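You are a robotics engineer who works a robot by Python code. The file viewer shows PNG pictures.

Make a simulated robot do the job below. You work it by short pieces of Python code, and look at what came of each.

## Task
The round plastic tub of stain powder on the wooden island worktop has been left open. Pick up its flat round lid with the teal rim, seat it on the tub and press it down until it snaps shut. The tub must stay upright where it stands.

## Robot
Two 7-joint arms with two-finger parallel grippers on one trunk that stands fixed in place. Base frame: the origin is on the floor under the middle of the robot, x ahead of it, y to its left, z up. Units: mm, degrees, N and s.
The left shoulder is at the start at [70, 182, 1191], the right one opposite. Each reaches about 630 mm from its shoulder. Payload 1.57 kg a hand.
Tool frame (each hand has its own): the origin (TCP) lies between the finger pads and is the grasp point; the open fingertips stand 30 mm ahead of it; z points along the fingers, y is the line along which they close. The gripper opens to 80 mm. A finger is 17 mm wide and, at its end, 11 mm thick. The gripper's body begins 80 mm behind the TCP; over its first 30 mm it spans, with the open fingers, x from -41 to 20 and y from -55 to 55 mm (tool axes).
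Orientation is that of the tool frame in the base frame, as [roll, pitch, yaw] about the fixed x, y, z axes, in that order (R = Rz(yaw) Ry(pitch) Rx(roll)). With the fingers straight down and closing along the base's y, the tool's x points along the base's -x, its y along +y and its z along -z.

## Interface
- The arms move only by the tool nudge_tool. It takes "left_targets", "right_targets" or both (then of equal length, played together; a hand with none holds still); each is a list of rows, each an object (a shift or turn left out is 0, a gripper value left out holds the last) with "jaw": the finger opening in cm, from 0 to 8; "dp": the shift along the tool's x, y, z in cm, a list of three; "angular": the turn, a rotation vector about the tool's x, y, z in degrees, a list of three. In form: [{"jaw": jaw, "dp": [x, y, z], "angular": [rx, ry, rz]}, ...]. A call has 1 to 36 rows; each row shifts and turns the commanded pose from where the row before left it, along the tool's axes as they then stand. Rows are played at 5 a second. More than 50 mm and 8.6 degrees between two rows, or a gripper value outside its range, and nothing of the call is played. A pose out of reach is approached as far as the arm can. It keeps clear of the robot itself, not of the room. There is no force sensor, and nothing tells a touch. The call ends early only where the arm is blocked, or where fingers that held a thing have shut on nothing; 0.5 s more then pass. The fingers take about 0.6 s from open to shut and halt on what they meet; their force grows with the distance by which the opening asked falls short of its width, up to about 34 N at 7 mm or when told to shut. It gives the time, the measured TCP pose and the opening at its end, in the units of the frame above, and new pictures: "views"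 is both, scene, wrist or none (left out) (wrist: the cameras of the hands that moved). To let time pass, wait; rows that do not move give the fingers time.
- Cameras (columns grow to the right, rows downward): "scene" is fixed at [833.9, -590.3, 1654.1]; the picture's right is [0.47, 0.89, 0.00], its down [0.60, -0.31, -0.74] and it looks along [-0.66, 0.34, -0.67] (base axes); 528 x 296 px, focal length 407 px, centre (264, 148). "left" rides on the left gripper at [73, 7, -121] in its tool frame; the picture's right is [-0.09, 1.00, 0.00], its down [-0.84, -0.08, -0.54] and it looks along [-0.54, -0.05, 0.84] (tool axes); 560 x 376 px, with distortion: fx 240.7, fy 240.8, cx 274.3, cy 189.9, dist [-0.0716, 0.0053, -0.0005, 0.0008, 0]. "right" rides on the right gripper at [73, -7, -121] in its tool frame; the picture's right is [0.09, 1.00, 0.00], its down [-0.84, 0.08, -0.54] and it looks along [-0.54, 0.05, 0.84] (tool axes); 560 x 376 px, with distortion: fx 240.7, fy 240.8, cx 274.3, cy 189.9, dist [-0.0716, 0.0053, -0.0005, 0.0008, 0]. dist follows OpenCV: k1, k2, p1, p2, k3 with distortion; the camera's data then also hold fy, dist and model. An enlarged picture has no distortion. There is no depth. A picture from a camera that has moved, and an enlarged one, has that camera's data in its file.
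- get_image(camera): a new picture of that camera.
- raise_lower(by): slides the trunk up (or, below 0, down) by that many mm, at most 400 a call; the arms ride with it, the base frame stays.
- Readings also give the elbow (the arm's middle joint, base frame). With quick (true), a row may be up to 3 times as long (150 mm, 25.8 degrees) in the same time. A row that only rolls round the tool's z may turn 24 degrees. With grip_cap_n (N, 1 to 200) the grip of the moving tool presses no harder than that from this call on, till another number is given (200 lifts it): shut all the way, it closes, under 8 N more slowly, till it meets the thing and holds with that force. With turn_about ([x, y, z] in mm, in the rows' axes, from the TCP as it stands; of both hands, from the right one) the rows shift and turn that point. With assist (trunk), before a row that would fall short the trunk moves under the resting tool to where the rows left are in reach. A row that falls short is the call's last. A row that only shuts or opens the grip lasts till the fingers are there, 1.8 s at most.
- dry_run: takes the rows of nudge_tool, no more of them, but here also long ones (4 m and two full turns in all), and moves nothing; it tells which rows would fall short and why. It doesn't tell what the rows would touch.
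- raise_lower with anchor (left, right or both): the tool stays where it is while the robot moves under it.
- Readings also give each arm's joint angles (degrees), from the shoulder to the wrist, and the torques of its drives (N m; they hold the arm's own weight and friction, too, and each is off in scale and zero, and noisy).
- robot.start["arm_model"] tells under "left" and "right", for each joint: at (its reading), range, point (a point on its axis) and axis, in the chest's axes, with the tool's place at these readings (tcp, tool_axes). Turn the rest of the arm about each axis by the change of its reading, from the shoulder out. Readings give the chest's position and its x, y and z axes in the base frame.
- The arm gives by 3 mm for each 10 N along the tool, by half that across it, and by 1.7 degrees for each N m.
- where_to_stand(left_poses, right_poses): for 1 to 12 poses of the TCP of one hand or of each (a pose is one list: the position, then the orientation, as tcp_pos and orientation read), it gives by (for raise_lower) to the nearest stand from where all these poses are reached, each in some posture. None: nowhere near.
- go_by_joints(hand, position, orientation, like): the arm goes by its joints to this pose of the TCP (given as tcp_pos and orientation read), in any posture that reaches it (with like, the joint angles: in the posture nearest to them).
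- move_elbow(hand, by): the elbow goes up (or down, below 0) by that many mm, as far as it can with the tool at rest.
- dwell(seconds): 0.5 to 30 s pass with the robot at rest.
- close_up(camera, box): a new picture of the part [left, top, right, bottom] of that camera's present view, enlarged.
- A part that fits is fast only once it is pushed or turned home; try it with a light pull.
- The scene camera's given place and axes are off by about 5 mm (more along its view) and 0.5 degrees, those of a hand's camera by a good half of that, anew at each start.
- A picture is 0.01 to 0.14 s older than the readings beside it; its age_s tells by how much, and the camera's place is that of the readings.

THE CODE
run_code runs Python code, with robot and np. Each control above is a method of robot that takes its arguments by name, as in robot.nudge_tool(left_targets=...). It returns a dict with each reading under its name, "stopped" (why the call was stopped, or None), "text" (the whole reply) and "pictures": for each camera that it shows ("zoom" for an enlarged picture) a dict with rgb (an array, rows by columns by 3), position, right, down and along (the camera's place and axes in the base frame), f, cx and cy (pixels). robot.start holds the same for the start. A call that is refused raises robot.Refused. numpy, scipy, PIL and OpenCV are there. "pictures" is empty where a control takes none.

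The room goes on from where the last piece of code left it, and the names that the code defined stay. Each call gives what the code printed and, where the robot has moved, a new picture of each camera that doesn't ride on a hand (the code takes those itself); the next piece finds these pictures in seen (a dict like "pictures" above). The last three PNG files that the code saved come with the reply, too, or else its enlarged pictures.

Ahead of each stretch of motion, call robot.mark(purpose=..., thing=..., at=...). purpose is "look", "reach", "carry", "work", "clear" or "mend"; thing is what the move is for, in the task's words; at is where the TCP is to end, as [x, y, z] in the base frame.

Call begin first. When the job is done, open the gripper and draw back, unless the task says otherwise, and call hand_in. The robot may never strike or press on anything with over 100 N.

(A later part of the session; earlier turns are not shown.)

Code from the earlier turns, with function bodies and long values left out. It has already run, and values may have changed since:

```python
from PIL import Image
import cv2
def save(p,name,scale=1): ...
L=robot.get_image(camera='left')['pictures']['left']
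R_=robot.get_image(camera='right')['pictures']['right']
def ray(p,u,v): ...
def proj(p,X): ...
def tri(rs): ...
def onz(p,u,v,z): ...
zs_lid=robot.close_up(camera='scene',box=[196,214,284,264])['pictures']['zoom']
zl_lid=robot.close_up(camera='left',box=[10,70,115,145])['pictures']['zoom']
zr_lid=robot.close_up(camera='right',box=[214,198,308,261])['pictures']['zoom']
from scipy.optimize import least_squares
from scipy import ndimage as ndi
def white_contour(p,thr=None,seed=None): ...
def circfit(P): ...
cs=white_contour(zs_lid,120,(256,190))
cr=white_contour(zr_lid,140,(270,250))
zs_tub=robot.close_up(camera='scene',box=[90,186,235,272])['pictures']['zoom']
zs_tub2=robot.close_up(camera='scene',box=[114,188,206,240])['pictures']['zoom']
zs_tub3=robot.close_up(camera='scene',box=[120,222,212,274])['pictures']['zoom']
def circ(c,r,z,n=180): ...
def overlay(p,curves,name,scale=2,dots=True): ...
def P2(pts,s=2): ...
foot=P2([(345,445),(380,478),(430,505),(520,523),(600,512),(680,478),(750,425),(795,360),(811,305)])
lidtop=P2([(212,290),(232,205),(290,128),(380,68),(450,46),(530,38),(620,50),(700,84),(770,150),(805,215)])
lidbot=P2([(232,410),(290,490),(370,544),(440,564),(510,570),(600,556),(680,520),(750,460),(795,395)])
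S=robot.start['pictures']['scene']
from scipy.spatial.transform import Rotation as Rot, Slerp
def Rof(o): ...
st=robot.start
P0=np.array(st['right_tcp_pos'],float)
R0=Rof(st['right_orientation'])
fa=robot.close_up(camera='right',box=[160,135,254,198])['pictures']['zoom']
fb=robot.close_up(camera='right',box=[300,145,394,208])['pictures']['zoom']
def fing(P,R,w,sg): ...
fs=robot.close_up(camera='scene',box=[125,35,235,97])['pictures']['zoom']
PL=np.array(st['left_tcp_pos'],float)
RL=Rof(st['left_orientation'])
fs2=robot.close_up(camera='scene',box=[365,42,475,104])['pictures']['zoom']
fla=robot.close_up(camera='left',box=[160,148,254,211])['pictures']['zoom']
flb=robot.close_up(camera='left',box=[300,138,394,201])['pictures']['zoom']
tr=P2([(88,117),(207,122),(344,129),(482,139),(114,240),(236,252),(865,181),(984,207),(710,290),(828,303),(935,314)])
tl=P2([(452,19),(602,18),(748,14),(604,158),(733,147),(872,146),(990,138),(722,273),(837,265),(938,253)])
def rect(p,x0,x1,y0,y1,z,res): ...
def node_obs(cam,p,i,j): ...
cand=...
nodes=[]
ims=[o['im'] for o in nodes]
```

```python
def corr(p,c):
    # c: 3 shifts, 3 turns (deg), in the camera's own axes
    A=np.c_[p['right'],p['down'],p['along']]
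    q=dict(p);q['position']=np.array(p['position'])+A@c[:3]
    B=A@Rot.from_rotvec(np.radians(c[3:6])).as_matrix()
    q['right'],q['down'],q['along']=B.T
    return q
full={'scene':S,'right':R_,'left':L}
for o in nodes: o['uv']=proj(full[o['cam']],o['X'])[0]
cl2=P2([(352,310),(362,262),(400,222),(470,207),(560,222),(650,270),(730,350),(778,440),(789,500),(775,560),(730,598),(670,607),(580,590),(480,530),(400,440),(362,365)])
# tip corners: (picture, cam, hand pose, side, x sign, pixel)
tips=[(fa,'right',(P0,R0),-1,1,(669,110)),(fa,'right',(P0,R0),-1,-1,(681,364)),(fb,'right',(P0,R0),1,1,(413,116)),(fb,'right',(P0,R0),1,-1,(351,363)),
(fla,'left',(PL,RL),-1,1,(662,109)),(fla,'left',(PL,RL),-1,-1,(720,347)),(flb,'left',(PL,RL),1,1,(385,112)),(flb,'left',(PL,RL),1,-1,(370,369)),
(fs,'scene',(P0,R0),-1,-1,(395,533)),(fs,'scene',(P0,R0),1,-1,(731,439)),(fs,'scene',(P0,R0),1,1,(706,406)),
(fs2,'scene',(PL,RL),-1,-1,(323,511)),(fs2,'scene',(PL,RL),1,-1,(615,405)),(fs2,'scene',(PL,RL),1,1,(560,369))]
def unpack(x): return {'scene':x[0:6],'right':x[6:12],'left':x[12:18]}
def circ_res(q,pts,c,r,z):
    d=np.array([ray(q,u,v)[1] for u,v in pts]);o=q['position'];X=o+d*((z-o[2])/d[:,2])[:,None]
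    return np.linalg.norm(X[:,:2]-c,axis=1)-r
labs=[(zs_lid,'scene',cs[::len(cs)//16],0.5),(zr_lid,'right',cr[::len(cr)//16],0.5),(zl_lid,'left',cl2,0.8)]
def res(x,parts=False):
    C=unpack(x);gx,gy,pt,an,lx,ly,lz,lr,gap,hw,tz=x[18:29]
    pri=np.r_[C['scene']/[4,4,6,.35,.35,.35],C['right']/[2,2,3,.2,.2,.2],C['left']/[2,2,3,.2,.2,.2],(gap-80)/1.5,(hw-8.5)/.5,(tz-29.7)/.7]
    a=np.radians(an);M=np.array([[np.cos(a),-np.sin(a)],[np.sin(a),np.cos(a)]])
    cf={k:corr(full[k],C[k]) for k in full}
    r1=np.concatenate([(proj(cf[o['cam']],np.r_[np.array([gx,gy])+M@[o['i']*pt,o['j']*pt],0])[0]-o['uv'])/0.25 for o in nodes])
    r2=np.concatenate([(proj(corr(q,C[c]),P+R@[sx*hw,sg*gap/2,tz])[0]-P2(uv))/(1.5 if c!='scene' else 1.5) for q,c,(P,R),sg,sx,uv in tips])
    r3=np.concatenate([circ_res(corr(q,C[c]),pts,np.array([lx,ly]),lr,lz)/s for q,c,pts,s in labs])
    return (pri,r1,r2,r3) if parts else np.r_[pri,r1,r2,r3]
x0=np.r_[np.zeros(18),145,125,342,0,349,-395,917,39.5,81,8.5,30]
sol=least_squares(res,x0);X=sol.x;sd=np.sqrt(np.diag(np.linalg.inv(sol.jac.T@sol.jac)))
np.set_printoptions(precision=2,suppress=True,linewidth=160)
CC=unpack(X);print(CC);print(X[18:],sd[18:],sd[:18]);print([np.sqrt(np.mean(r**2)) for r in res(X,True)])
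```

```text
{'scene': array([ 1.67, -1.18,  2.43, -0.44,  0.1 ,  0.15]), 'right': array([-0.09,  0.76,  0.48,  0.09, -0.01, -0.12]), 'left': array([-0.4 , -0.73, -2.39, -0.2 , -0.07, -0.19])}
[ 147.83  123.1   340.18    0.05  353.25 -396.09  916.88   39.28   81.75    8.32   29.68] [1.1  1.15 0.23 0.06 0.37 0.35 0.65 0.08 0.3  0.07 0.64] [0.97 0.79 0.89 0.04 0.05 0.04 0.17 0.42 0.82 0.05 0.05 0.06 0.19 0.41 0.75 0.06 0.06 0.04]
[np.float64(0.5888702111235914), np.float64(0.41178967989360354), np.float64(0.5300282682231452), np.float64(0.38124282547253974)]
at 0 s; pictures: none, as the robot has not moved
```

```python
cS=lambda q:corr(q,CC['scene']);cR=lambda q:corr(q,CC['right']);cL=lambda q:corr(q,CC['left'])
LC=X[22:24].copy()
def fit_rz(q,pts,c,r0,z0):
    s=least_squares(lambda x:circ_res(q,pts,c,x[0],x[1]),[r0,z0]);return s.x,np.std(s.fun)
print('top sil',fit_rz(cS(zs_lid),lidtop,LC,55,918));print('bot sil',fit_rz(cS(zs_lid),lidbot,LC,55,909))
rtop=P2([(248,380),(270,460),(330,535),(420,588),(500,609),(570,613),(660,602),(750,560),(820,495),(855,420)])
print('r top',fit_rz(cR(zr_lid),rtop,LC,55,918))
ltop=P2([(258,270),(275,350),(330,460),(410,555),(500,620),(600,664),(700,677),(770,667),(275,185),(330,135)])
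print('l top',fit_rz(cL(zl_lid),ltop,LC,55,918))
# inner wall of the raised rim, in left view: upper and lower edge of the dark band
up=P2([(281,280),(300,360),(350,455),(420,535),(500,597),(600,644),(690,657),(300,200),(350,160)])
lo=P2([(302,280),(320,358),(365,445),(430,522),(505,582),(600,629),(690,644),(318,210),(360,171)])
print('up',fit_rz(cL(zl_lid),up,LC,50,918),'lo',fit_rz(cL(zl_lid),lo,LC,50,918))
for z in (907,908,909): print('foot',z,circfit(np.array([onz(cS(zs_tub3),u,v,z) for u,v in foot])))
rimo=P2([(200,335),(211,265),(258,182),(340,106),(440,58),(580,39),(680,54),(760,100),(810,168),(829,245)])
for z in (1028,1032,1036): print('rim',z,circfit(np.array([onz(cS(zs_tub2),u,v,z) for u,v in rimo])))
U=np.array([1,-1,0])/2**.5;Sv=np.array([1,1,0])/2**.5;Z=np.array([0,0,1.])
def us(P): return np.array([P@U,P@Sv,P[2]])
for nm,q,pts in (('scene',cS(zs_tub),P2([(660,67),(820,107),(1050,162)])),('scene lid',cS(zs_lid),P2([(715,2),(850,34),(1050,84)])),('r',cR(zr_lid),P2([(765,3),(940,185),(1115,366)])),('l',cL(zl_lid),P2([(600,3),(850,178),(1115,362)]))):
    print(nm,[us(onz(q,u,v,908)) for u,v in pts])
print('lid',us(np.r_[LC,0]))
zr_tub=robot.close_up(camera='right',box=[130,188,260,275])['pictures']['zoom']
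TC,TR,_=circfit(np.array([onz(cS(zs_tub2),u,v,1032) for u,v in rimo]))
overlay(cS(zs_tub2),[circ(TC,TR,1032,90)],'a.png')
overlay(cR(zr_tub),[circ(TC,TR,1032,90),circ(TC,46.2,908,90)],'b.png')
overlay(cS(zs_lid),[circ(LC,54.6,908,60),circ(LC,54.6,918,60)],'c.png')
```

```text
top sil (array([ 54.85, 917.66]), np.float64(0.19632342798645638))
bot sil (array([ 54.49, 909.24]), np.float64(0.21212499086441888))
r top (array([ 54.32, 917.89]), np.float64(0.38193707706459396))
l top (array([ 54.69, 918.61]), np.float64(0.6613191090929599))
up (array([ 50.82, 917.49]), np.float64(0.35446708007827155)) lo (array([ 49.2 , 914.81]), np.float64(0.4263909334333433))
foot 907 (array([ 301.84, -536.32]), np.float64(46.33503147058079), np.float64(0.15675221634609302))
foot 908 (array([ 302.55, -536.38]), np.float64(46.27294819160623), np.float64(0.15654218753485963))
foot 909 (array([ 303.26, -536.45]), np.float64(46.210864912629404), np.float64(0.1563321587236661))
rim 1028 (array([ 298.54, -536.19]), np.float64(52.366412927749494), np.float64(0.28353303319866485))
rim 1032 (array([ 301.95, -536.52]), np.float64(52.03144835366091), np.float64(0.2817193989167412))
rim 1036 (array([ 305.37, -536.85]), np.float64(51.696483779566314), np.float64(0.2799057646348048))
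scene [array([ 451.16, -204.46,  908.  ]), array([ 451.42, -144.01,  908.  ]), array([450.78, -60.31, 908.  ])]
scene lid [array([451.79, -17.32, 908.  ]), array([451.5 ,   9.96, 908.  ]), array([451.68,  49.94, 908.  ])]
r [array([450.14, -68.02, 908.  ]), array([450.96, -18.55, 908.  ]), array([451.72,  35.3 , 908.  ])]
l [array([451.11, -49.92, 908.  ]), array([452.46,  -5.04, 908.  ]), array([453.73,  46.84, 908.  ])]
lid [529.86 -30.29   0.  ]
at 0 s; pictures: a.png, b.png, c.png
```

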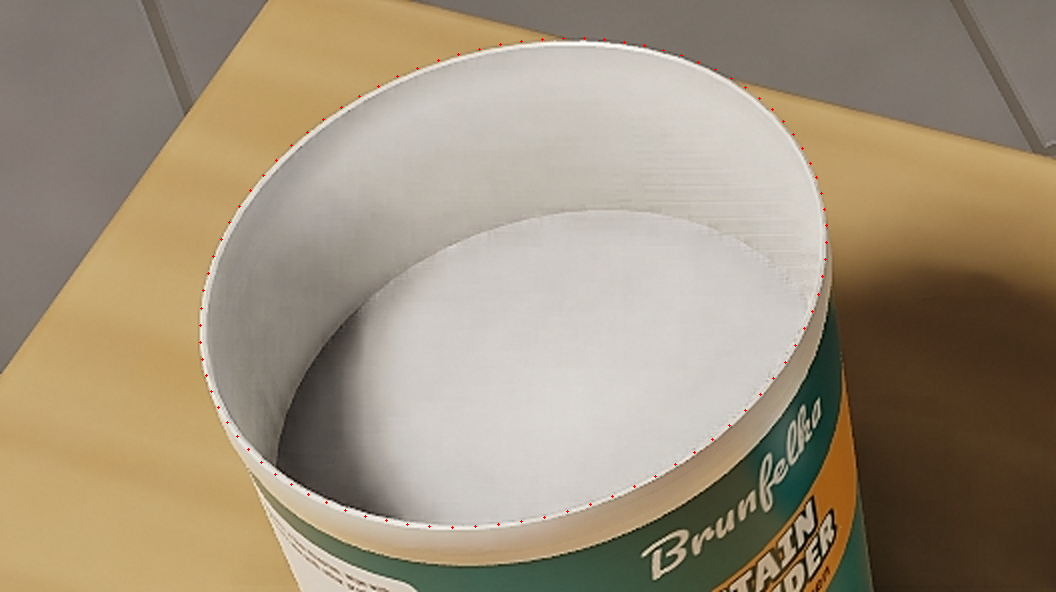

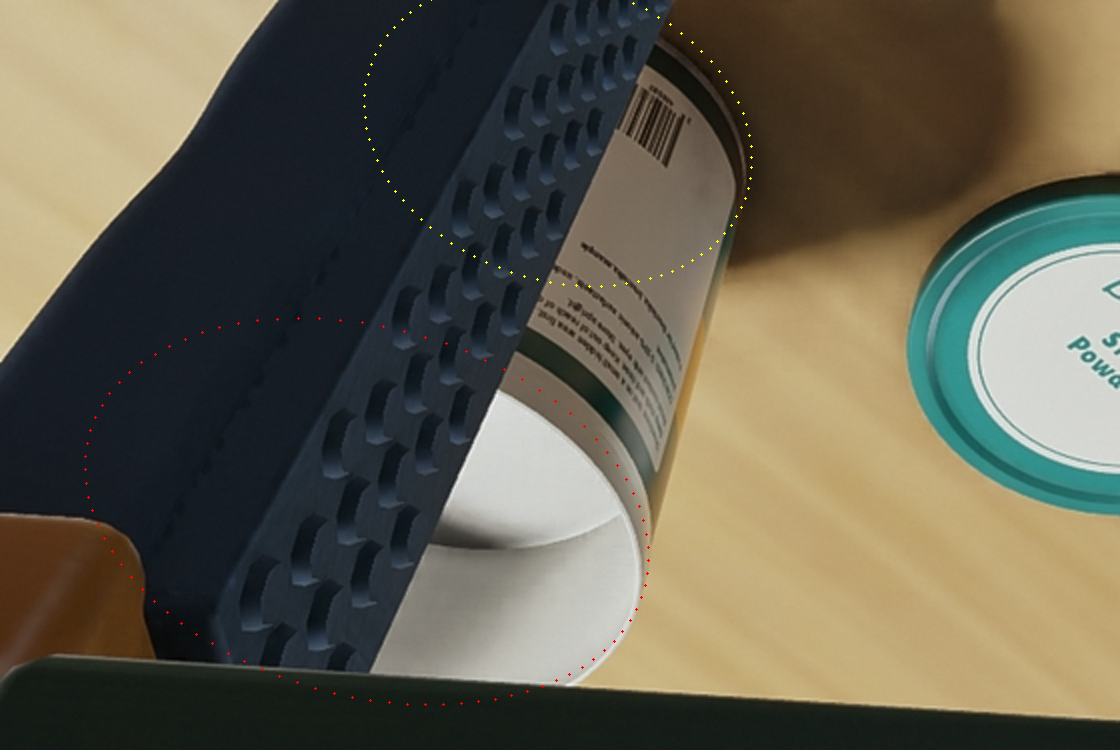

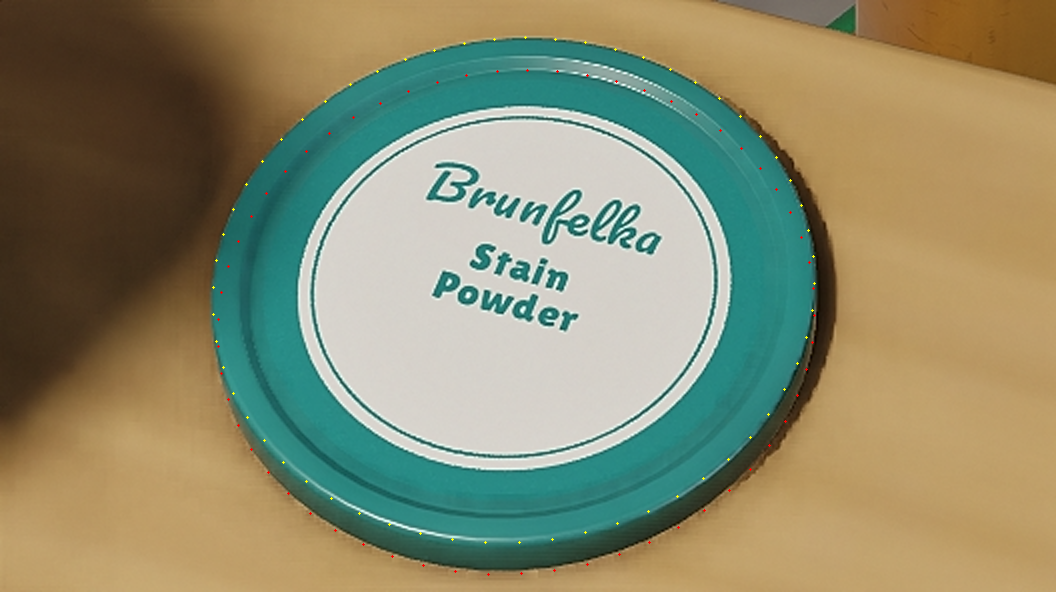

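```python
ZT=909.0
def W(u,s,z): return U*u+Sv*s+Z*z
def Rt(psi,th,ph):
    a,t=np.radians([psi,th]);h=np.array([np.cos(a),np.sin(a),0])
    z=np.sin(t)*h-np.cos(t)*Z;x=-np.cos(t)*h-np.sin(t)*Z
    return np.c_[x,np.cross(z,x),z]@Rot.from_euler('z',ph,degrees=True).as_matrix()
def eul(R): return Rot.from_matrix(R).as_euler('xyz',degrees=True)
def tip(P,R,off=(0,0,30)): return (np.array(P)-R@np.array(off,float),R)   # TCP pose that puts a tool point at P
cmd=[P0.copy(),R0.copy()]
def rows_of(poses,jaws=None,start=None):
    P,R=start or cmd;rows=[]
    for k,(Q,Rq) in enumerate(poses):
        r={'dp':(R.T@(Q-P)/10).tolist(),'angular':Rot.from_matrix(R.T@Rq).as_rotvec(degrees=True).tolist()}
        if jaws is not None and jaws[k] is not None: r['jaw']=float(jaws[k])
        rows.append(r);P,R=Q,Rq
    return rows
Rd=Rt(-45,20,0)
hover=tip(W(592,-30.3,ZT+45),Rd);down=tip(W(592,-30.3,ZT+5),Rd);dragged=tip(W(530,-30.3,ZT+5),Rd)
for ph in (90,-90):
    Rg=Rt(-45,90,ph)
    seq=[hover,down,dragged,tip(W(530,-30.3,ZT+45),Rd),tip(W(440,-30.3,ZT+70),Rt(-45,55,ph*0.7)),tip(W(390,-30.3,ZT+5),Rg),tip(W(432,-30.3,ZT+5),Rg),tip(W(432,-50,1080),Rg),tip(W(554,-165,1050),Rt(-55,80,ph)),tip(W(520,-150,1050),Rt(-55,80,ph)),tip(W(540,-150,1100),Rt(-55,60,ph)),tip(W(594,-165,1070),Rt(-55,20,ph)),tip(W(594,-165,1025),Rt(-55,20,ph))]
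    print(ph,robot.dry_run(right_targets=rows_of(seq))['text'])
```

```text
90 right hand would fall short: row 5, 6, 7, 8, 9, 10, 11, 12, 13 (row 5: the arm would meet the robot's body; short by 64.0 mm and 43.0 degrees; another posture of the arm reaches the last pose; with assist the robot looks for a place from which the rows are in reach)
-90 right hand would fall short: row 5, 6, 7, 8, 9, 10, 11 (row 5: the arm would meet the robot's body; short by 70.0 mm and 47.0 degrees; another posture of the arm reaches the last pose; with assist the robot looks for a place from which the rows are in reach)
at 0 s; pictures: scene
```

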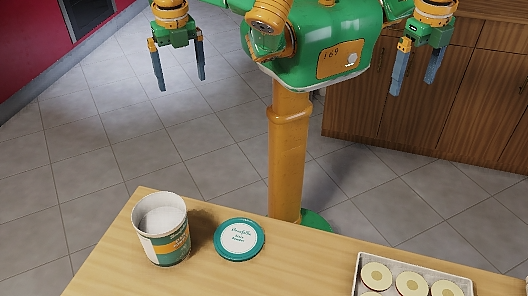

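```python
def sh(seq,dz): return [(P+Z*dz,R) for P,R in seq]
for up_ in (60,100):
  for ph in (90,-90):
    Rg=Rt(-45,90,ph)
    seq=[tip(W(500,-70,1150),Rt(-35,12,0)),hover,down,dragged,tip(W(530,-30.3,ZT+30),Rd),tip(W(500,-30.3,ZT+50),Rt(-45,45,ph*0.5)),tip(W(440,-30.3,ZT+55),Rt(-45,75,ph*0.9)),tip(W(400,-30.3,ZT+5),Rg),tip(W(432,-30.3,ZT+5),Rg),tip(W(450,-50,1060),Rg),tip(W(554,-165,1050),Rt(-55,80,ph)),tip(W(520,-150,1050),Rt(-55,80,ph)),tip(W(560,-150,1080),Rt(-55,55,ph)),tip(W(594,-165,1060),Rt(-55,15,ph)),tip(W(594,-165,1025),Rt(-55,15,ph))]
    d=robot.dry_run(right_targets=rows_of(sh(seq,-up_)));print(up_,ph,d['text'])
print(d.keys())
```

```text
60 90 right hand would fall short: row 6, 7, 8, 9, 10, 11, 12, 13 (row 6: joint 2, 5 at its end (1 is at the shoulder); short by 8.0 mm and 9.0 degrees; another posture of the arm reaches the last pose; with assist the robot looks for a place from which the rows are in reach)
60 -90 right hand would fall short: row 6, 7, 8, 9, 10, 11, 12, 13 (row 6: joint 2, 5 at its end (1 is at the shoulder); short by 9.0 mm and 10.0 degrees; another posture of the arm reaches the last pose; with assist the robot looks for a place from which the rows are in reach)
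100 90 right hand would fall short: row 6, 7, 8, 9, 10, 11, 12, 13 (row 6: joint 2, 5 at its end (1 is at the shoulder); short by 14.0 mm and 16.0 degrees; another posture of the arm reaches the last pose; with assist the robot looks for a place from which the rows are in reach)
100 -90 right hand would fall short: row 6, 7, 8, 9, 10, 11, 12, 13 (row 6: joint 2, 5 at its end (1 is at the shoulder); short by 14.0 mm and 17.0 degrees; another posture of the arm reaches the last pose; with assist the robot looks for a place from which the rows are in reach)
dict_keys(['stopped', 'text', 'right hand would fall short', 'pictures'])
at 0 s; pictures: scene
```

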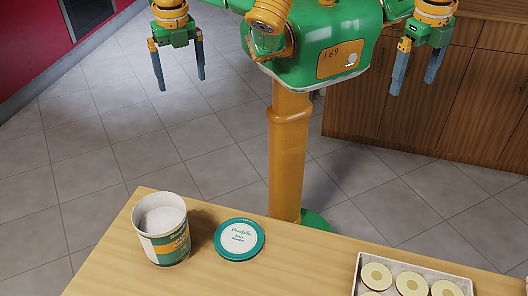

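```python
AM=st['arm_model']['right'];q_at=np.array(AM['at']);lim=np.array(AM['range']);AP=np.array(AM['point']);AX=np.array(AM['axis']);AX/=np.linalg.norm(AX,axis=1)[:,None]
CH=np.array(st['chest position'],float);CA=np.array(st['chest axes']).T
TA=Rot.from_matrix(np.array(AM['tool_axes']).T).as_matrix()
def rod(a,t):
    K=np.array([[0,-a[2],a[1]],[a[2],0,-a[0]],[-a[1],a[0],0]]);return np.eye(3)+np.sin(t)*K+(1-np.cos(t))*K@K
def fk(q,dz=0,allp=False):
    R=CA.copy();t=CH+Z*dz;pts=[];axs=[]
    for i in range(7):
        pts.append(R@AP[i]+t);axs.append(R@AX[i])
        M=rod(AX[i],np.radians(q[i]-q_at[i]));t=t+R@(AP[i]-M@AP[i]);R=R@M
    P=R@np.array(AM['tcp'])+t;RR=R@TA
    return (P,RR,np.array(pts),np.array(axs)) if allp else (P,RR)
def jac(q,dz=0):
    P,R,pts,axs=fk(q,dz,True);return np.r_[np.cross(axs,P-pts).T,axs.T*200],P,R
def ik(P,R,q0,dz=0,fix=None,it=60):
    q=np.array(q0,float)
    for _ in range(it):
        J,Pc,Rc=jac(q,dz);e=np.r_[P-Pc,200*Rot.from_matrix(R@Rc.T).as_rotvec()]
        if np.linalg.norm(e)<0.05:break
        if fix is not None: J[:,fix]=0
        dq=np.degrees(J.T@np.linalg.solve(J@J.T+25*np.eye(6),e));dq*=min(1,20/np.abs(dq).max())
        q=np.clip(q+dq,lim[:,0],lim[:,1])
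    return q,np.linalg.norm(e)
rng=np.random.default_rng(0)
def sols(P,R,dz,j2s=(-15,0,15,30,45,60,80)):
    for j2 in j2s:
        found=[]
        for k in range(14):
            q0=rng.uniform(lim[:,0],lim[:,1])*0.8;q0[1]=j2
            q,e=ik(P,R,q0,dz,fix=1,it=40)
            if e<0.5 and not any(np.abs(q-f).max()<3 for f in found): found.append(q)
        for q in found: print('   ',np.round(q),'elbow',np.round(us(fk(q,dz,True)[2][3])))
for nm,ps in (('down',down),('pinch',tip(W(432,-30.3,ZT+5),Rt(-45,90,90))),('place',tip(W(554,-160,1050),Rt(-55,80,90))),('press',tip(W(594,-165,1035),Rt(-55,15,90)))):
    print(nm);sols(*ps,90)
```

```text
down
    [ 50.   0.  72.  74. -40. -74. -22.] elbow [ 316.   27. 1146.]
    [ 50.   0.  72.  74. 140.  74. 158.] elbow [ 315.   27. 1146.]
    [ 75.   0. 108.  74. -66. -53. -40.] elbow [ 341.   53. 1216.]
    [ 96.  15. 143.  74. -97. -25. -46.] elbow [ 375.   18. 1283.]
    [ 29.  15.  37.  74.  -8. -85.   4.] elbow [ 310.  -46. 1108.]
    [ 96.  15. 143.  74.  83.  25. 134.] elbow [ 375.   18. 1283.]
    [ 21.  30.  16.  74.  13. -85.  22.] elbow [ 321.  -99. 1114.]
    [ 19.  45.  -4.  74.  32. -78.  37.] elbow [ 338. -137. 1140.]
    [ 27.  60. -33.  74.  50. -67.  50.] elbow [ 359. -158. 1182.]
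    [  98.   60. -147.   74.   87.  -33.   68.] elbow [ 394. -123. 1277.]
    [  98.   60. -147.   74.  -93.   33. -112.] elbow [ 394. -123. 1277.]
    [  27.   60.  -33.   74. -130.   67. -129.] elbow [ 359. -158. 1182.]
pinch
    [-25. -15.  16.  70.  30.  55.  65.] elbow [  92.  -94. 1079.]
    [-26.   0.  -7.  70.  58.  66.  52.] elbow [ 122. -132. 1075.]
    [-21.  15. -32.  70.  83.  83.  46.] elbow [ 168. -153. 1074.]
    [ -21.   15.  -32.   70.  -97.  -83. -134.] elbow [ 168. -153. 1074.]
place
    [-14. -15.  55. 123.   5. -23.  88.] elbow [ 124.  -80. 1067.]
    [-30.   0.  39. 123. 148.  29. -39.] elbow [ 122. -156. 1082.]
    [  72.    0.  141.  123. -141.   84.  154.] elbow [ 332.   54. 1197.]
    [-30.   0.  39. 123. -32. -29. 141.] elbow [ 122. -156. 1082.]
    [ 72.   0. 141. 123.  39. -84. -26.] elbow [ 332.   54. 1197.]
    [-40.  15.  29. 123. -45. -42. 167.] elbow [ 142. -211. 1108.]
    [-40.  15.  29. 123. 135.  42. -13.] elbow [ 142. -211. 1108.]
    [-48.  30.  22. 123. 132.  54.   4.] elbow [ 174. -249. 1141.]
    [ -54.   45.   16.  123.  -46.  -67. -163.] elbow [ 213. -269. 1175.]
    [-54.  45.  16. 123. 134.  67.  17.] elbow [ 213. -269. 1175.]
    [-60.  60.  11. 123. 138.  78.  29.] elbow [ 257. -272. 1208.]
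    [ -60.   60.   11.  123.  -42.  -78. -151.] elbow [ 257. -272. 1208.]
press
    [  53.   30.   59.   74.  -31. -106.   68.] elbow [ 374.  -62. 1181.]
    [  53.   30.   59.   74.  149.  106. -112.] elbow [ 374.  -62. 1181.]
    [ 120.   30.  121.   74. -124.  -46.   55.] elbow [ 382.  -54. 1358.]
    [ 120.   30.  121.   74.   56.   46. -125.] elbow [ 382.  -54. 1358.]
    [  31.   45.   40.   74.    9. -111.   94.] elbow [ 358. -133. 1166.]
    [141.  45. 140.  74.  -2.  34. -91.] elbow [ 369. -122. 1381.]
    [  15.   60.   27.   74.   38. -103.  112.] elbow [ 348. -185. 1188.]
    [  15.   60.   27.   74. -142.  103.  -68.] elbow [ 348. -185. 1188.]
    [-10.  80.  20.  74.  69. -85. 126.] elbow [ 343. -222. 1247.]
    [ -10.   80.   20.   74. -111.   85.  -54.] elbow [ 343. -222. 1247.]
at 0 s; pictures: none, as the robot has not moved
```

```python
TC=np.array([303.5,-536.6]);TZ=1034.0;TR=51.8
hover=tip(W(590,-30.3,ZT+70),Rt(-45,22,0))
print('hover');sols(*hover,0,(15,25,35,45,55))
print('pinch');sols(*tip(W(432,-30.3,ZT+5),Rt(-45,90,-90)),0,(0,15,30,45))
```

```text
hover
    [  50.   15.   37.   91.  -24. -115.   -9.] elbow [ 348.   -9. 1069.]
    [ 50.  15.  37.  91. 156. 115. 171.] elbow [ 348.   -9. 1069.]
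    [  35.   45.    9.   91. -154.  114. -151.] elbow [ 364. -116. 1078.]
    [  35.   45.    9.   91.   26. -114.   29.] elbow [ 364. -116. 1078.]
    [  34.   55.   -0.   91. -141.  108. -141.] elbow [ 367. -144. 1098.]
    [  34.   55.   -0.   91.   39. -108.   39.] elbow [ 367. -144. 1098.]
pinch
    [ -42.    0.   -7.  109. -112.  -55.   29.] elbow [  84. -170. 1014.]
    [ -42.    0.   -7.  109.   68.   55. -151.] elbow [  84. -170. 1014.]
    [-39.  15. -19. 109. -99. -71.  24.] elbow [ 131. -197. 1011.]
    [ -39.   15.  -19.  109.   81.   71. -156.] elbow [ 131. -197. 1011.]
    [ -30.   30.  -36.  109.   93.   89. -157.] elbow [ 189. -208. 1012.]
    [-30.  30. -36. 109. -87. -89.  23.] elbow [ 189. -208. 1012.]
at 0 s; pictures: none, as the robot has not moved
```

```python
DZ=100
Rd=Rt(-45,18,0)
hover=tip(W(590,-30.3,ZT+90),Rt(-45,22,0))
qh,e=ik(*hover,[25,40,5,74,25,-90,30],DZ,fix=1);print(qh,e)
for t in np.linspace(0,1,11):
    q=q_at+(qh-q_at)*t;P,R=fk(q,DZ);T=P+R[:,2]*30
    a=P0+Z*DZ;b=hover[0];k=np.clip((P-a)@(b-a)/((b-a)@(b-a)),0,1)
    print(round(t,1),us(T),'dir',us(R[:,2]),'off line',round(np.linalg.norm(P-a-k*(b-a))),'tub dist',round(np.linalg.norm(T[:2]-TC)))
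```

```text
[ 21.56  40.    11.5   88.4   23.04 -98.61  30.09] 0.00043070659526971155
0.0 [ 327.63 -223.79 1245.27] dir [ 0. -0. -1.] off line 2 tub dist 273
0.1 [ 299.34 -320.48 1288.06] dir [-0.2  -0.49 -0.84] off line 93 tub dist 333
0.2 [ 288.16 -377.98 1390.09] dir [-0.35 -0.84 -0.42] off line 184 tub dist 373
0.3 [ 314.61 -373.24 1517.54] dir [-0.34 -0.93  0.14] off line 267 tub dist 349
0.4 [ 384.73 -303.15 1623.71] dir [-0.15 -0.76  0.64] off line 339 tub dist 251
0.5 [ 486.68 -186.59 1665.43] dir [ 0.18 -0.38  0.91] off line 396 tub dist 110
0.6 [ 594.14  -58.68 1618.96] dir [0.53 0.05 0.85] off line 434 tub dist 106
0.7 [ 675.5    40.95 1489.43] dir [0.8  0.38 0.47] off line 411 tub dist 221
0.8 [ 705.3    81.93 1309.89] dir [ 0.87  0.49 -0.08] off line 311 tub dist 271
0.9 [ 673.69   53.79 1130.12] dir [ 0.71  0.34 -0.61] off line 160 tub dist 233
1.0 [590.  -30.3 999. ] dir [ 0.37 -0.   -0.93] off line 0 tub dist 135
at 0 s; pictures: none, as the robot has not moved
```

```python
import time
def hd(psi): a=np.radians(psi);return np.array([np.cos(a),np.sin(a),0])
L0=np.r_[LC,0];T0=np.r_[TC,0]
def plan(pd,td,pg,pp,ph,pm=None,pq=None):
    pm=pg if pm is None else pm;pq=pp if pq is None else pq
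    h=hd(pd);Rd=Rt(pd,td,0);dist=(529.9-474)/(h@U);L1=L0-h*dist;g=hd(pg);Rg=Rt(pg,90,ph);k=hd(pp)
    e=L1+h*60
    return [tip(W(500,-70,1150),Rt(pd*0.7,td*.7,0)),tip(L0+h*68+Z*(ZT+50),Rd),tip(L0+h*68+Z*(ZT+6),Rd),tip(e+Z*(ZT+6),Rd),tip(e+Z*(ZT+30),Rd),
      tip(L1+Z*(ZT+55),Rt(pm,50,ph*.5)),tip(L1-g*55+Z*(ZT+55),Rt(pm,78,ph*.9)),tip(L1-g*75+Z*(ZT+5),Rg),tip(L1-g*42+Z*(ZT+5),Rg),tip(L1-g*30+Z*1060,Rg),
      tip(T0-k*40+Z*1050,Rt(pp,80,ph)),tip(T0-k*65+Z*1052,Rt(pp,80,ph)),tip(T0-k*35+Z*1075,Rt(pq,55,ph)),tip(T0+Z*1060,Rt(pq,18,ph)),tip(T0+Z*1025,Rt(pq,18,ph))]
t0=time.time()
for dz in (0,100):
  for pd,td,pg,pm,pp in ((-60,20,-60,-85,-45),(-70,25,-80,-90,-80),(-60,20,-70,-75,-30),(-45,20,-30,-20,-45)):
    for ph in (90,-90):
        d=robot.dry_run(right_targets=rows_of(sh(plan(pd,td,pg,pp,ph,pm),-dz)));print(dz,pd,td,pg,pm,pp,ph,d['text'][:190].split('\n')[0])
print(time.time()-t0)
```

```text
0 -60 20 -60 -85 -45 90 right hand would fall short: row 6, 7, 8, 9, 10, 11, 12, 13, 14, 15 (row 6: the arm would meet the robot's body; short by 41.0 mm and 41.0 degrees; another posture of the arm reaches the las
0 -60 20 -60 -85 -45 -90 right hand would fall short: row 6, 7, 8, 9, 10, 11, 12, 13, 14, 15 (row 6: the arm would meet the robot's body; short by 59.0 mm and 32.0 degrees; another posture of the arm reaches the las
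0 -70 25 -80 -90 -80 90 right hand would fall short: row 6, 7, 8, 9, 10, 11, 12, 13 (row 6: the arm would meet the robot's body; short by 66.0 mm and 61.0 degrees; another posture of the arm reaches the last pose; 
0 -70 25 -80 -90 -80 -90 right hand would fall short: row 6, 7, 8, 9, 10, 11, 12, 13 (row 6: the arm would meet the robot's body; short by 65.0 mm and 36.0 degrees; another posture of the arm reaches the last pose; 
0 -60 20 -70 -75 -30 90 right hand would fall short: row 6, 7, 8, 9, 10, 11, 12, 14, 15 (row 6: the arm would meet the robot's body; short by 59.0 mm and 52.0 degrees; another posture of the arm reaches the last po
0 -60 20 -70 -75 -30 -90 right hand would fall short: row 6, 7, 8, 9, 10, 11, 12, 13, 14 (row 6: the arm would meet the robot's body; short by 56.0 mm and 34.0 degrees; another posture of the arm reaches the last po
0 -45 20 -30 -20 -45 90 right hand would fall short: row 6, 7, 8, 9, 10, 11, 13, 14, 15 (row 6: joint 4 at its end (1 is at the shoulder); short by 20.0 mm and 11.0 degrees; another posture of the arm reaches the l
0 -45 20 -30 -20 -45 -90 right hand would fall short: row 6, 7, 8, 9, 10, 11, 12, 13 (row 6: joint 4 at its end (1 is at the shoulder); short by 26.0 mm and 24.0 degrees; another posture of the arm reaches the last 
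100 -60 20 -60 -85 -45 90 right hand would fall short: row 6, 7, 8, 9, 10, 11, 12, 13, 14, 15 (row 6: joint 2, 5 at its end (1 is at the shoulder); short by 37.0 mm and 36.0 degrees; another posture of the arm reache
100 -60 20 -60 -85 -45 -90 right hand would fall short: row 6, 7, 8, 9, 10, 11, 12, 13, 14, 15 (row 6: joint 2, 3 at its end (1 is at the shoulder); short by 29.0 mm and 16.0 degrees; another posture of the arm reache
100 -70 25 -80 -90 -80 90 right hand would fall short: row 6, 7, 8, 9, 10, 11, 12, 13 (row 6: joint 2, 5 at its end (1 is at the shoulder); short by 40.0 mm and 36.0 degrees; another posture of the arm reaches the la
100 -70 25 -80 -90 -80 -90 right hand would fall short: row 6, 7, 8, 9, 10, 11 (row 6: joint 2, 7 at its end (1 is at the shoulder); short by 43.0 mm and 24.0 degrees; another posture of the arm reaches the last pose;
100 -60 20 -70 -75 -30 90 right hand would fall short: row 6, 7, 8, 9, 10, 11, 12, 13, 14, 15 (row 6: joint 2, 5 at its end (1 is at the shoulder); short by 38.0 mm and 32.0 degrees; another posture of the arm reache
100 -60 20 -70 -75 -30 -90 right hand would fall short: row 6, 7, 8, 9, 10, 11, 12, 13, 14 (row 6: joint 2 at its end (1 is at the shoulder); short by 34.0 mm and 21.0 degrees; another posture of the arm reaches the l
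100 -45 20 -30 -20 -45 90 right hand would fall short: row 6, 7, 8, 9, 10, 11, 12, 13, 14, 15 (row 6: joint 3, 5 at its end (1 is at the shoulder); short by 10.0 mm and 6.0 degrees; another posture of the arm reaches
100 -45 20 -30 -20 -45 -90 right hand would fall short: row 6, 7, 8, 9, 10, 11, 12, 13 (row 6: joint 5 at its end (1 is at the shoulder); short by 34.0 mm and 34.0 degrees; another posture of the arm reaches the last 
32.210543155670166
at 0 s; pictures: scene
```

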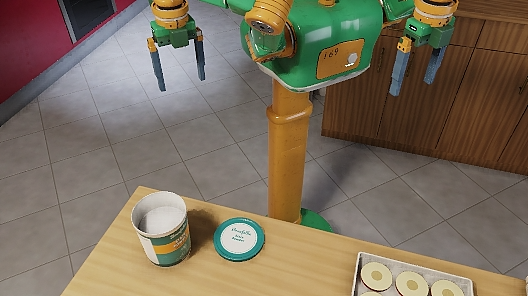

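```python
def family(P,R,q0,dz,step=8):
    q,e=ik(P,R,q0,dz);out=[q] if e<0.5 else []
    if not out: return out
    for sg in (1,-1):
        qq=q.copy();prev=None
        for k in range(60):
            J=jac(qq,dz)[0];n=np.linalg.svd(J)[2][-1]
            if prev is None: n=n*np.sign(n[2])*sg
            elif n@prev<0: n=-n
            prev=n;q2=qq+n*step
            if (q2<lim[:,0]+1).any() or (q2>lim[:,1]-1).any(): break
            qq,e=ik(P,R,q2,dz)
            if e>0.5:break
            out.append(qq) if sg>0 else out.insert(0,qq)
    return out
def jpath(qa,qb,dz,n=11):
    return [fk(qa+(qb-qa)*t,dz) for t in np.linspace(0,1,n)]
def cost(path):
    T=np.array([P+R[:,2]*30 for P,R in path]);l=np.linalg.norm(np.diff(T,axis=0),axis=1).sum()
    a=sum(np.degrees(Rot.from_matrix(path[i][1].T@path[i+1][1]).magnitude()) for i in range(len(path)-1))
    return l,a,T
for dz in (0,100):
    A=family(*tip(W(530,-30.3,ZT+70),Rt(-45,20,0)),[110,15,130,90,60,40,130],dz,12)
    print(dz,'A',np.round(A[0]),np.round(A[-1]))
    best=[]
    for ph,q0 in ((90,[-26,0,-7,70,58,66,52]),(-90,[-26,0,-7,70,58,66,-128]),(90,[-21,15,-32,70,-97,-83,-134]),(-90,[-21,15,-32,70,-97,-83,46])):
      for psi in (-30,-45,-60):
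        B=family(*tip(W(410,-30.3,ZT+50),Rt(psi,88,ph)),q0,dz,15)
        for qa in A[::2]:
            for qb in B:
                l,a,T=cost(jpath(qa,qb,dz,7));best.append((l+a,l,a,ph,psi,qa,qb,T))
    best.sort(key=lambda b:b[0])
    for b in best[:3]: print(np.round(b[:5]),np.round(b[5]),np.round(b[6]),[np.round(us(t)).tolist() for t in b[7]])
```

```text
0 A [ 62.  -9.  57. 111. 124. 109. 143.] [145.  10. 144. 111.  30.  17. 165.]
[535. 284. 250.  90. -60.] [ 62.  -9.  57. 111. 124. 109. 143.] [-19.  24. -45. 120.  94. 110.   1.] [[530.0, -30.0, 979.0], [530.0, -90.0, 998.0], [528.0, -115.0, 1024.0], [521.0, -109.0, 1041.0], [504.0, -81.0, 1035.0], [469.0, -49.0, 1005.0], [410.0, -30.0, 959.0]]
[535. 285. 250.  90. -60.] [ 62.  -9.  57. 111. 124. 109. 143.] [-25.  18. -38. 120.  90. 101.   1.] [[530.0, -30.0, 979.0], [527.0, -94.0, 990.0], [523.0, -124.0, 1013.0], [517.0, -121.0, 1030.0], [502.0, -94.0, 1028.0], [469.0, -58.0, 1001.0], [410.0, -30.0, 959.0]]
[536. 287. 249.  90. -60.] [ 62.  -9.  57. 111. 124. 109. 143.] [-30.  11. -31. 120.  85.  92.   1.] [[530.0, -30.0, 979.0], [523.0, -97.0, 983.0], [518.0, -131.0, 1002.0], [512.0, -131.0, 1020.0], [498.0, -105.0, 1020.0], [467.0, -66.0, 997.0], [410.0, -30.0, 959.0]]
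100 A [ 31.  -3.  48. 107. 155. 104. 167.] [120.  12. 147. 107. 106.  16.  97.]
[397. 147. 250.  90. -60.] [ 31.  -3.  48. 107. 155. 104. 167.] [-10.  20. -53.  84. 107. 110.  30.] [[530.0, -30.0, 979.0], [523.0, -46.0, 977.0], [515.0, -59.0, 977.0], [503.0, -63.0, 979.0], [485.0, -58.0, 978.0], [456.0, -45.0, 972.0], [410.0, -30.0, 959.0]]
[420. 171. 250.  90. -60.] [ 31.  -3.  48. 107. 155. 104. 167.] [-15.  16. -44.  84. 100. 104.  28.] [[530.0, -30.0, 979.0], [520.0, -56.0, 971.0], [511.0, -75.0, 970.0], [500.0, -83.0, 974.0], [484.0, -76.0, 976.0], [457.0, -56.0, 972.0], [410.0, -30.0, 959.0]]
[425. 174. 251.  90. -60.] [ 41. -10.  59. 107. 144.  97. 155.] [-10.  20. -53.  84. 107. 110.  30.] [[530.0, -30.0, 979.0], [536.0, -50.0, 992.0], [534.0, -58.0, 1002.0], [523.0, -57.0, 1005.0], [501.0, -48.0, 999.0], [465.0, -37.0, 983.0], [410.0, -30.0, 959.0]]
at 0 s; pictures: none, as the robot has not moved
```

```python
DZ=105
for psi,th,ph,zz in ((-45,20,0,80),(-45,25,0,160),(-45,20,180,80)):
    hv=tip(W(592,-30.3,ZT+zz),Rt(psi,th,ph))
    A=family(*hv,[60,0,80,90,130,70,150-ph],DZ,15)
    for qh in A[:7:2]:
        l,a,T=cost(jpath(q_at,qh,DZ,7));print(psi,th,ph,np.round(qh),round(l),round(a),[np.round(us(t)).tolist() for t in T])
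for nm,ps in (('down',tip(W(594,-30.3,ZT+6),Rt(-45,20,0))),('end',tip(W(532,-30.3,ZT+6),Rt(-45,20,0))),('up',tip(W(532,-30.3,ZT+35),Rt(-45,25,0)))):
    print(nm)
    for q in family(*ps,[60,0,80,90,130,70,150],DZ,15)[:8]: print('  ',np.round(q),np.round(fk(q,DZ,True)[2][3]))
```

```text
-45 20 0 [ 46.   5.  54.  83. 149.  93. 165.] 555 81 [[328.0, -224.0, 1250.0], [407.0, -236.0, 1261.0], [488.0, -222.0, 1258.0], [559.0, -184.0, 1231.0], [607.0, -130.0, 1172.0], [620.0, -75.0, 1086.0], [592.0, -30.0, 989.0]]
-45 20 0 [ 58.  -2.  70.  83. 134.  84. 154.] 525 73 [[328.0, -224.0, 1250.0], [404.0, -232.0, 1255.0], [480.0, -216.0, 1246.0], [547.0, -179.0, 1214.0], [593.0, -129.0, 1156.0], [609.0, -76.0, 1078.0], [592.0, -30.0, 989.0]]
-45 20 0 [ 71.  -4.  87.  83. 120.  72. 145.] 504 69 [[328.0, -224.0, 1250.0], [400.0, -232.0, 1248.0], [474.0, -216.0, 1233.0], [538.0, -180.0, 1198.0], [583.0, -131.0, 1142.0], [601.0, -79.0, 1070.0], [592.0, -30.0, 989.0]]
-45 20 0 [ 85.  -3. 105.  83. 107.  59. 138.] 489 66 [[328.0, -224.0, 1250.0], [396.0, -233.0, 1240.0], [467.0, -220.0, 1218.0], [530.0, -186.0, 1181.0], [574.0, -138.0, 1127.0], [596.0, -83.0, 1061.0], [592.0, -30.0, 989.0]]
-45 25 0 [ 48.   9.  43.  95. 152. 108. 167.] 482 79 [[328.0, -224.0, 1250.0], [401.0, -230.0, 1260.0], [473.0, -218.0, 1263.0], [539.0, -185.0, 1249.0], [587.0, -136.0, 1212.0], [607.0, -81.0, 1149.0], [592.0, -30.0, 1069.0]]
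-45 25 0 [ 59.  -0.  56.  95. 136.  99. 154.] 454 71 [[328.0, -224.0, 1250.0], [397.0, -226.0, 1256.0], [465.0, -210.0, 1254.0], [526.0, -177.0, 1235.0], [572.0, -132.0, 1197.0], [595.0, -80.0, 1140.0], [592.0, -30.0, 1069.0]]
-45 25 0 [ 72.  -7.  71.  95. 122.  87. 144.] 436 67 [[328.0, -224.0, 1250.0], [394.0, -224.0, 1252.0], [459.0, -207.0, 1245.0], [518.0, -174.0, 1224.0], [562.0, -130.0, 1186.0], [588.0, -80.0, 1133.0], [592.0, -30.0, 1069.0]]
-45 25 0 [ 86.  -9.  88.  95. 110.  73. 137.] 426 64 [[328.0, -224.0, 1250.0], [392.0, -225.0, 1246.0], [455.0, -208.0, 1235.0], [513.0, -176.0, 1212.0], [557.0, -131.0, 1175.0], [584.0, -81.0, 1127.0], [592.0, -30.0, 1069.0]]
-45 20 180 [ 41.   9.  46.  83. 157.  96.  -8.] 575 146 [[328.0, -224.0, 1250.0], [409.0, -239.0, 1263.0], [493.0, -227.0, 1265.0], [567.0, -188.0, 1241.0], [616.0, -132.0, 1181.0], [627.0, -75.0, 1092.0], [592.0, -30.0, 989.0]]
-45 20 180 [ 52.   1.  62.  83. 141.  89. -21.] 538 142 [[328.0, -224.0, 1250.0], [406.0, -234.0, 1258.0], [484.0, -219.0, 1252.0], [553.0, -181.0, 1222.0], [599.0, -129.0, 1163.0], [614.0, -76.0, 1082.0], [592.0, -30.0, 989.0]]
-45 20 180 [ 64.  -3.  79.  83. 127.  78. -31.] 513 139 [[328.0, -224.0, 1250.0], [402.0, -232.0, 1252.0], [477.0, -216.0, 1240.0], [542.0, -179.0, 1206.0], [587.0, -130.0, 1149.0], [605.0, -77.0, 1074.0], [592.0, -30.0, 989.0]]
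-45 20 180 [ 78.  -4.  96.  83. 114.  66. -39.] 496 138 [[328.0, -224.0, 1250.0], [398.0, -232.0, 1244.0], [471.0, -217.0, 1226.0], [534.0, -182.0, 1190.0], [578.0, -134.0, 1135.0], [598.0, -81.0, 1066.0], [592.0, -30.0, 989.0]]
down
   [ 39.   6.  56.  70. 155.  77. 170.] [ 215. -224. 1136.]
   [ 44.   3.  65.  70. 147.  74. 164.] [ 229. -214. 1147.]
   [ 50.   1.  74.  70. 140.  70. 158.] [ 241. -208. 1160.]
   [ 56.  -0.  84.  70. 133.  65. 153.] [ 253. -204. 1176.]
   [ 62.  -0.  93.  70. 126.  60. 149.] [ 263. -203. 1193.]
   [ 69.   0. 103.  70. 119.  55. 144.] [ 271. -206. 1211.]
   [ 74.   2. 112.  70. 112.  49. 141.] [ 277. -212. 1229.]
   [ 80.   5. 121.  70. 105.  42. 138.] [ 281. -221. 1246.]
end
   [ 25.  -5.  52.  95. 160.  87. 170.] [ 176. -181. 1103.]
   [ 31.  -9.  60.  95. 154.  84. 163.] [ 194. -167. 1114.]
   [ 38. -12.  68.  95. 148.  80. 156.] [ 211. -156. 1129.]
   [ 45. -15.  77.  95. 143.  75. 149.] [ 228. -149. 1146.]
   [ 53. -16.  86.  95. 138.  71. 143.] [ 243. -146. 1165.]
   [ 60. -15.  95.  95. 134.  65. 137.] [ 257. -146. 1186.]
   [ 68. -14. 105.  95. 130.  59. 131.] [ 269. -150. 1207.]
   [ 75. -12. 113.  95. 127.  53. 125.] [ 278. -158. 1229.]
up
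   [ 24.  -9.  51. 106. 159.  88. 168.] [ 173. -166. 1102.]
   [ 31. -13.  59. 106. 154.  85. 160.] [ 191. -151. 1115.]
   [ 38. -17.  67. 106. 149.  81. 153.] [ 209. -139. 1131.]
   [ 46. -19.  76. 106. 145.  77. 146.] [ 226. -132. 1149.]
   [ 53. -20.  85. 106. 141.  72. 139.] [ 242. -127. 1170.]
   [ 61. -20.  94. 106. 138.  67. 133.] [ 256. -127. 1192.]
   [ 69. -19. 103. 106. 135.  61. 126.] [ 268. -131. 1215.]
   [ 77. -17. 112. 106. 133.  55. 119.] [ 277. -138. 1238.]
at 0 s; pictures: none, as the robot has not moved
```

```python
CORN=(8.4,0,29.7)
Rd=Rt(-45,20,0)
downP=tip(W(590,-30.3,ZT+2.7),Rd,CORN)
robot.mark(purpose='reach',thing='lid',at=downP[0].tolist())
r=robot.raise_lower(by=105,anchor='both');print(r['text'])
def state(r):
    return np.array(r['right_tcp_pos'],float),Rof(r['right_orientation']),np.array(r['right_joint angles'],float),r['chest position'][2]-CH[2]
Pm,Rm,qm,dzm=state(r)
print(fk(qm,dzm)[0]-Pm)
for zz,uu,ss in ((150,570,-30),(130,560,-25),(110,540,-25)):
    hv=tip(W(uu,ss,ZT+zz),Rt(-45,23,0))
    for qh in family(*hv,[60,0,80,90,130,70,150],dzm,15)[:7:2]:
        l,a,T=cost(jpath(qm,qh,dzm,7));print(np.round(qh),round(l),round(a),[np.round(us(t)).tolist() for t in T])
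```

```text
time: 2.0
left_tcp_pos: [364.3, -2.8, 1213.3]
left_orientation: [180.0, 0.0, 180.0]
left_width: 79.8
left_joint angles: [121.7, 3.6, -102.4, 71.6, -57.0, 91.2, -115.1]
left_joint torques: [5.43, 1.66, 2.62, -1.32, -0.03, -0.01, 0.03]
left_elbow: [254.8, 173.3, 1405.5]
right_tcp_pos: [76.3, -391.7, 1174.1]
right_orientation: [179.8, -0.1, -180.0]
right_width: 79.8
right_joint angles: [124.7, 17.3, 68.6, 127.6, 58.0, 77.4, 32.4]
right_joint torques: [1.36, -1.65, -2.0, -1.26, 0.04, -0.05, -0.03]
right_elbow: [230.7, -264.4, 1419.5]
trunk travel left (down, up): [-933.0, 7.0]
chest position: [1.8, -0.8, 1297.0]
chest axes: [[1.0, 0.0, -0.0019], [0.0, 1.0, 0.0016], [0.0019, -0.0016, 1.0]]
[-2.61  1.52  2.01]
[ 45.   6.  44. 101. 151. 111. 165.] 508 89 [[328.0, -224.0, 1146.0], [392.0, -255.0, 1174.0], [462.0, -258.0, 1203.0], [529.0, -227.0, 1215.0], [579.0, -168.0, 1196.0], [597.0, -96.0, 1140.0], [570.0, -30.0, 1059.0]]
[ 56.  -4.  57. 101. 135. 101. 152.] 452 76 [[328.0, -224.0, 1146.0], [389.0, -246.0, 1168.0], [453.0, -243.0, 1187.0], [514.0, -213.0, 1191.0], [561.0, -161.0, 1170.0], [582.0, -96.0, 1125.0], [570.0, -30.0, 1059.0]]
[ 70. -10.  72. 101. 122.  89. 142.] 414 68 [[328.0, -224.0, 1146.0], [386.0, -239.0, 1162.0], [447.0, -232.0, 1172.0], [502.0, -203.0, 1170.0], [546.0, -155.0, 1151.0], [571.0, -95.0, 1112.0], [570.0, -30.0, 1059.0]]
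[ 85. -13.  89. 101. 111.  74. 135.] 387 62 [[328.0, -224.0, 1146.0], [384.0, -233.0, 1154.0], [441.0, -224.0, 1158.0], [493.0, -195.0, 1152.0], [536.0, -150.0, 1133.0], [563.0, -94.0, 1102.0], [570.0, -30.0, 1059.0]]
[ 41.   2.  45. 104. 151. 108. 166.] 516 90 [[328.0, -224.0, 1146.0], [392.0, -255.0, 1174.0], [462.0, -257.0, 1201.0], [529.0, -224.0, 1210.0], [578.0, -164.0, 1185.0], [592.0, -91.0, 1124.0], [560.0, -25.0, 1039.0]]
[ 53.  -7.  59. 104. 137.  99. 152.] 461 77 [[328.0, -224.0, 1146.0], [389.0, -246.0, 1168.0], [454.0, -242.0, 1185.0], [514.0, -210.0, 1185.0], [559.0, -157.0, 1160.0], [577.0, -91.0, 1109.0], [560.0, -25.0, 1039.0]]
[ 67. -13.  74. 104. 124.  86. 142.] 421 69 [[328.0, -224.0, 1146.0], [387.0, -238.0, 1161.0], [448.0, -230.0, 1169.0], [503.0, -199.0, 1164.0], [545.0, -150.0, 1140.0], [566.0, -90.0, 1097.0], [560.0, -25.0, 1039.0]]
[ 82. -15.  91. 104. 114.  72. 134.] 393 63 [[328.0, -224.0, 1146.0], [385.0, -232.0, 1153.0], [442.0, -221.0, 1154.0], [494.0, -191.0, 1145.0], [535.0, -145.0, 1123.0], [558.0, -88.0, 1086.0], [560.0, -25.0, 1039.0]]
[ 36.  -3.  47. 110. 152. 106. 165.] 510 91 [[328.0, -224.0, 1146.0], [390.0, -253.0, 1172.0], [458.0, -253.0, 1196.0], [523.0, -220.0, 1200.0], [568.0, -160.0, 1170.0], [578.0, -89.0, 1105.0], [540.0, -25.0, 1019.0]]
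[ 49. -12.  61. 110. 138.  97. 151.] 455 78 [[328.0, -224.0, 1146.0], [388.0, -244.0, 1166.0], [451.0, -238.0, 1179.0], [509.0, -206.0, 1175.0], [550.0, -152.0, 1146.0], [563.0, -88.0, 1091.0], [540.0, -25.0, 1019.0]]
[ 64. -18.  77. 110. 128.  85. 140.] 416 69 [[328.0, -224.0, 1146.0], [387.0, -236.0, 1159.0], [446.0, -226.0, 1164.0], [499.0, -194.0, 1155.0], [537.0, -145.0, 1127.0], [552.0, -86.0, 1079.0], [540.0, -25.0, 1019.0]]
[ 80. -19.  94. 110. 119.  71. 131.] 388 63 [[328.0, -224.0, 1146.0], [385.0, -230.0, 1151.0], [442.0, -216.0, 1149.0], [491.0, -184.0, 1136.0], [527.0, -138.0, 1110.0], [545.0, -83.0, 1070.0], [540.0, -25.0, 1019.0]]
at 2 s; pictures: scene
```

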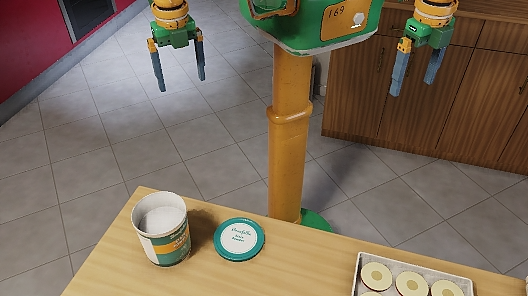

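```python
hv=tip(W(567,-27,ZT+128),Rt(-45,22,0))
robot.mark(purpose='reach',thing='lid',at=downP[0].tolist())
r=robot.go_by_joints(hand='right',position=hv[0].tolist(),orientation=eul(hv[1]).tolist(),like=[57,-7,63,101,133,95,150]);print(r['text'])
cmd=[hv[0].copy(),hv[1].copy()]
Pm,Rm,qm,dzm=state(r);print(Pm-cmd[0],Rot.from_matrix(Rm@cmd[1].T).as_rotvec(degrees=True))
h1=robot.get_image(camera='right')['pictures']['right']
overlay(cR(h1),[circ(LC,39.28,916.9,60),circ(TC,TR,TZ,60),np.array([W(451.5,s,ZT) for s in range(-200,200,10)])],'a.png')
```

```text
time: 5.0
left_tcp_pos: [364.8, -2.9, 1215.0]
left_orientation: [180.0, 0.0, 180.0]
left_width: 79.8
left_joint angles: [121.9, 3.6, -102.1, 71.8, -56.9, 91.4, -114.7]
left_joint torques: [5.93, 0.96, 2.72, -1.72, 0.01, 0.06, 0.01]
left_elbow: [257.6, 174.3, 1409.1]
right_tcp_pos: [373.5, -412.2, 1064.6]
right_orientation: [179.9, 22.1, 135.0]
right_width: 79.8
right_joint angles: [58.0, -7.7, 63.7, 101.1, 132.3, 95.5, 148.9]
right_joint torques: [6.2, 1.57, -2.63, 1.92, 0.08, -0.19, -0.04]
right_elbow: [262.9, -174.8, 1193.4]
trunk travel left (down, up): [-933.0, 7.0]
chest position: [3.1, -1.0, 1296.0]
chest axes: [[1.0, 0.0, -0.0029], [0.0, 1.0, 0.0012], [0.0029, -0.0012, 1.0]]
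[-0.39 -0.13 -0.22] [-0.01 -0.14  0.04]
at 5 s; pictures: scene, a.png
```

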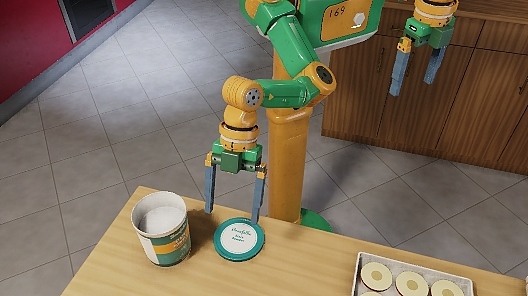

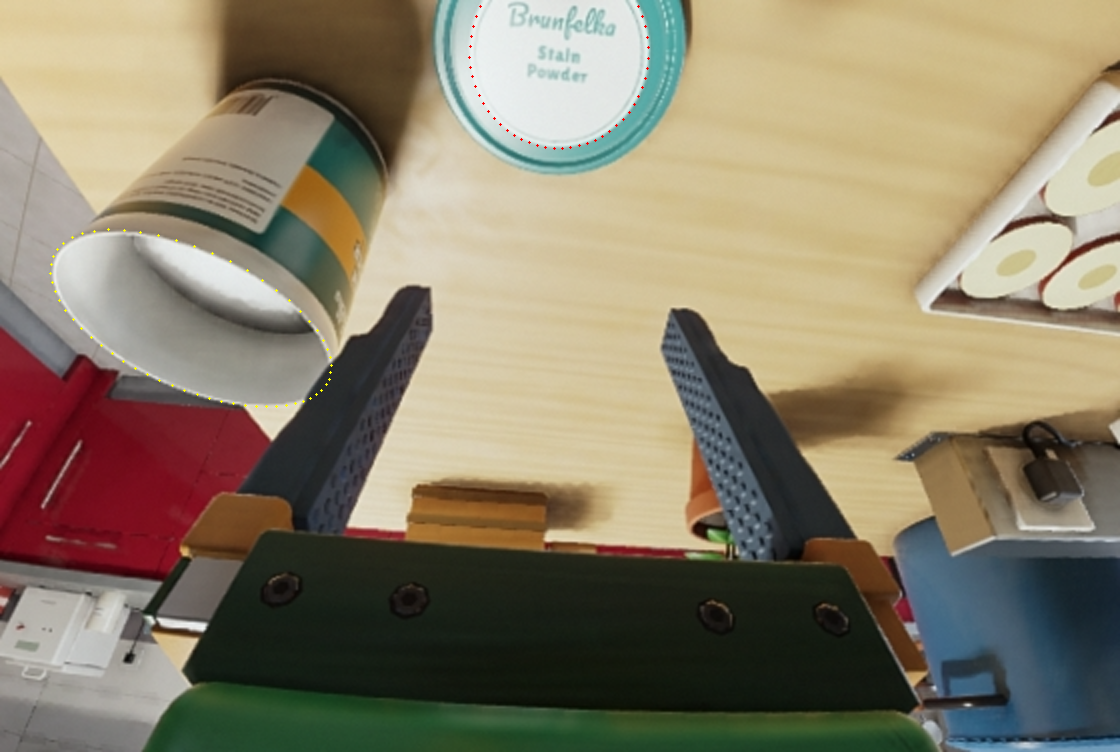

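```python
h1t=robot.close_up(camera='right',box=[15,100,180,211])['pictures']['zoom']
overlay(cR(h1t),[circ(TC,TR,TZ,90)],'a.png')
endP=tip(W(533,-30.3,ZT+2.7),Rd,CORN)
L1=W(480,-30.3,0)
def plan2(pg,pm,ph=90):
    g=hd(pg);Rg=Rt(pg,90,ph)
    return [tip(W(590,-30.3,ZT+20),Rd,CORN),downP,endP,tip(W(535,-30.3,ZT+25),Rd,CORN),
      tip(L1+U*25+Z*(ZT+45),Rt(pm,45,ph*.3)),tip(L1-g*35+Z*(ZT+48),Rt((pm+pg)/2,72,ph*.8)),tip(L1-g*75+Z*(ZT+25),Rt(pg,87,ph)),tip(L1-g*70+Z*(ZT+5),Rg),tip(L1-g*42+Z*(ZT+5),Rg)]
for pg,pm in ((-45,-45),(-50,-60),(-60,-75),(-60,-90)):
    d=robot.dry_run(right_targets=rows_of(plan2(pg,pm)));print(pg,pm,d['text'].split('\n')[0])
```

```text
-45 -45 right hand would fall short: row 5, 6, 7, 8, 9 (row 5: joint 2, 5 at its end (1 is at the shoulder); short by 16.0 mm and 11.0 degrees; another posture of the arm reaches the last pose; with assist the robot looks for a place from which the rows are in reach)
-50 -60 right hand would fall short: row 5, 6, 7, 8, 9 (row 5: joint 2, 5 at its end (1 is at the shoulder); short by 17.0 mm and 16.0 degrees; another posture of the arm reaches the last pose; with assist the robot looks for a place from which the rows are in reach)
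-60 -75 right hand would fall short: row 5, 6, 7, 8, 9 (row 5: joint 2, 5 at its end (1 is at the shoulder); short by 17.0 mm and 19.0 degrees; another posture of the arm reaches the last pose; with assist the robot looks for a place from which the rows are in reach)
-60 -90 right hand would fall short: row 6, 7, 8, 9 (row 6: joint 2, 3 at its end (1 is at the shoulder); short by 71.0 mm and 47.0 degrees; another posture of the arm reaches the last pose; with assist the robot looks for a place from which the rows are in reach)
at 5 s; pictures: scene, a.png
```

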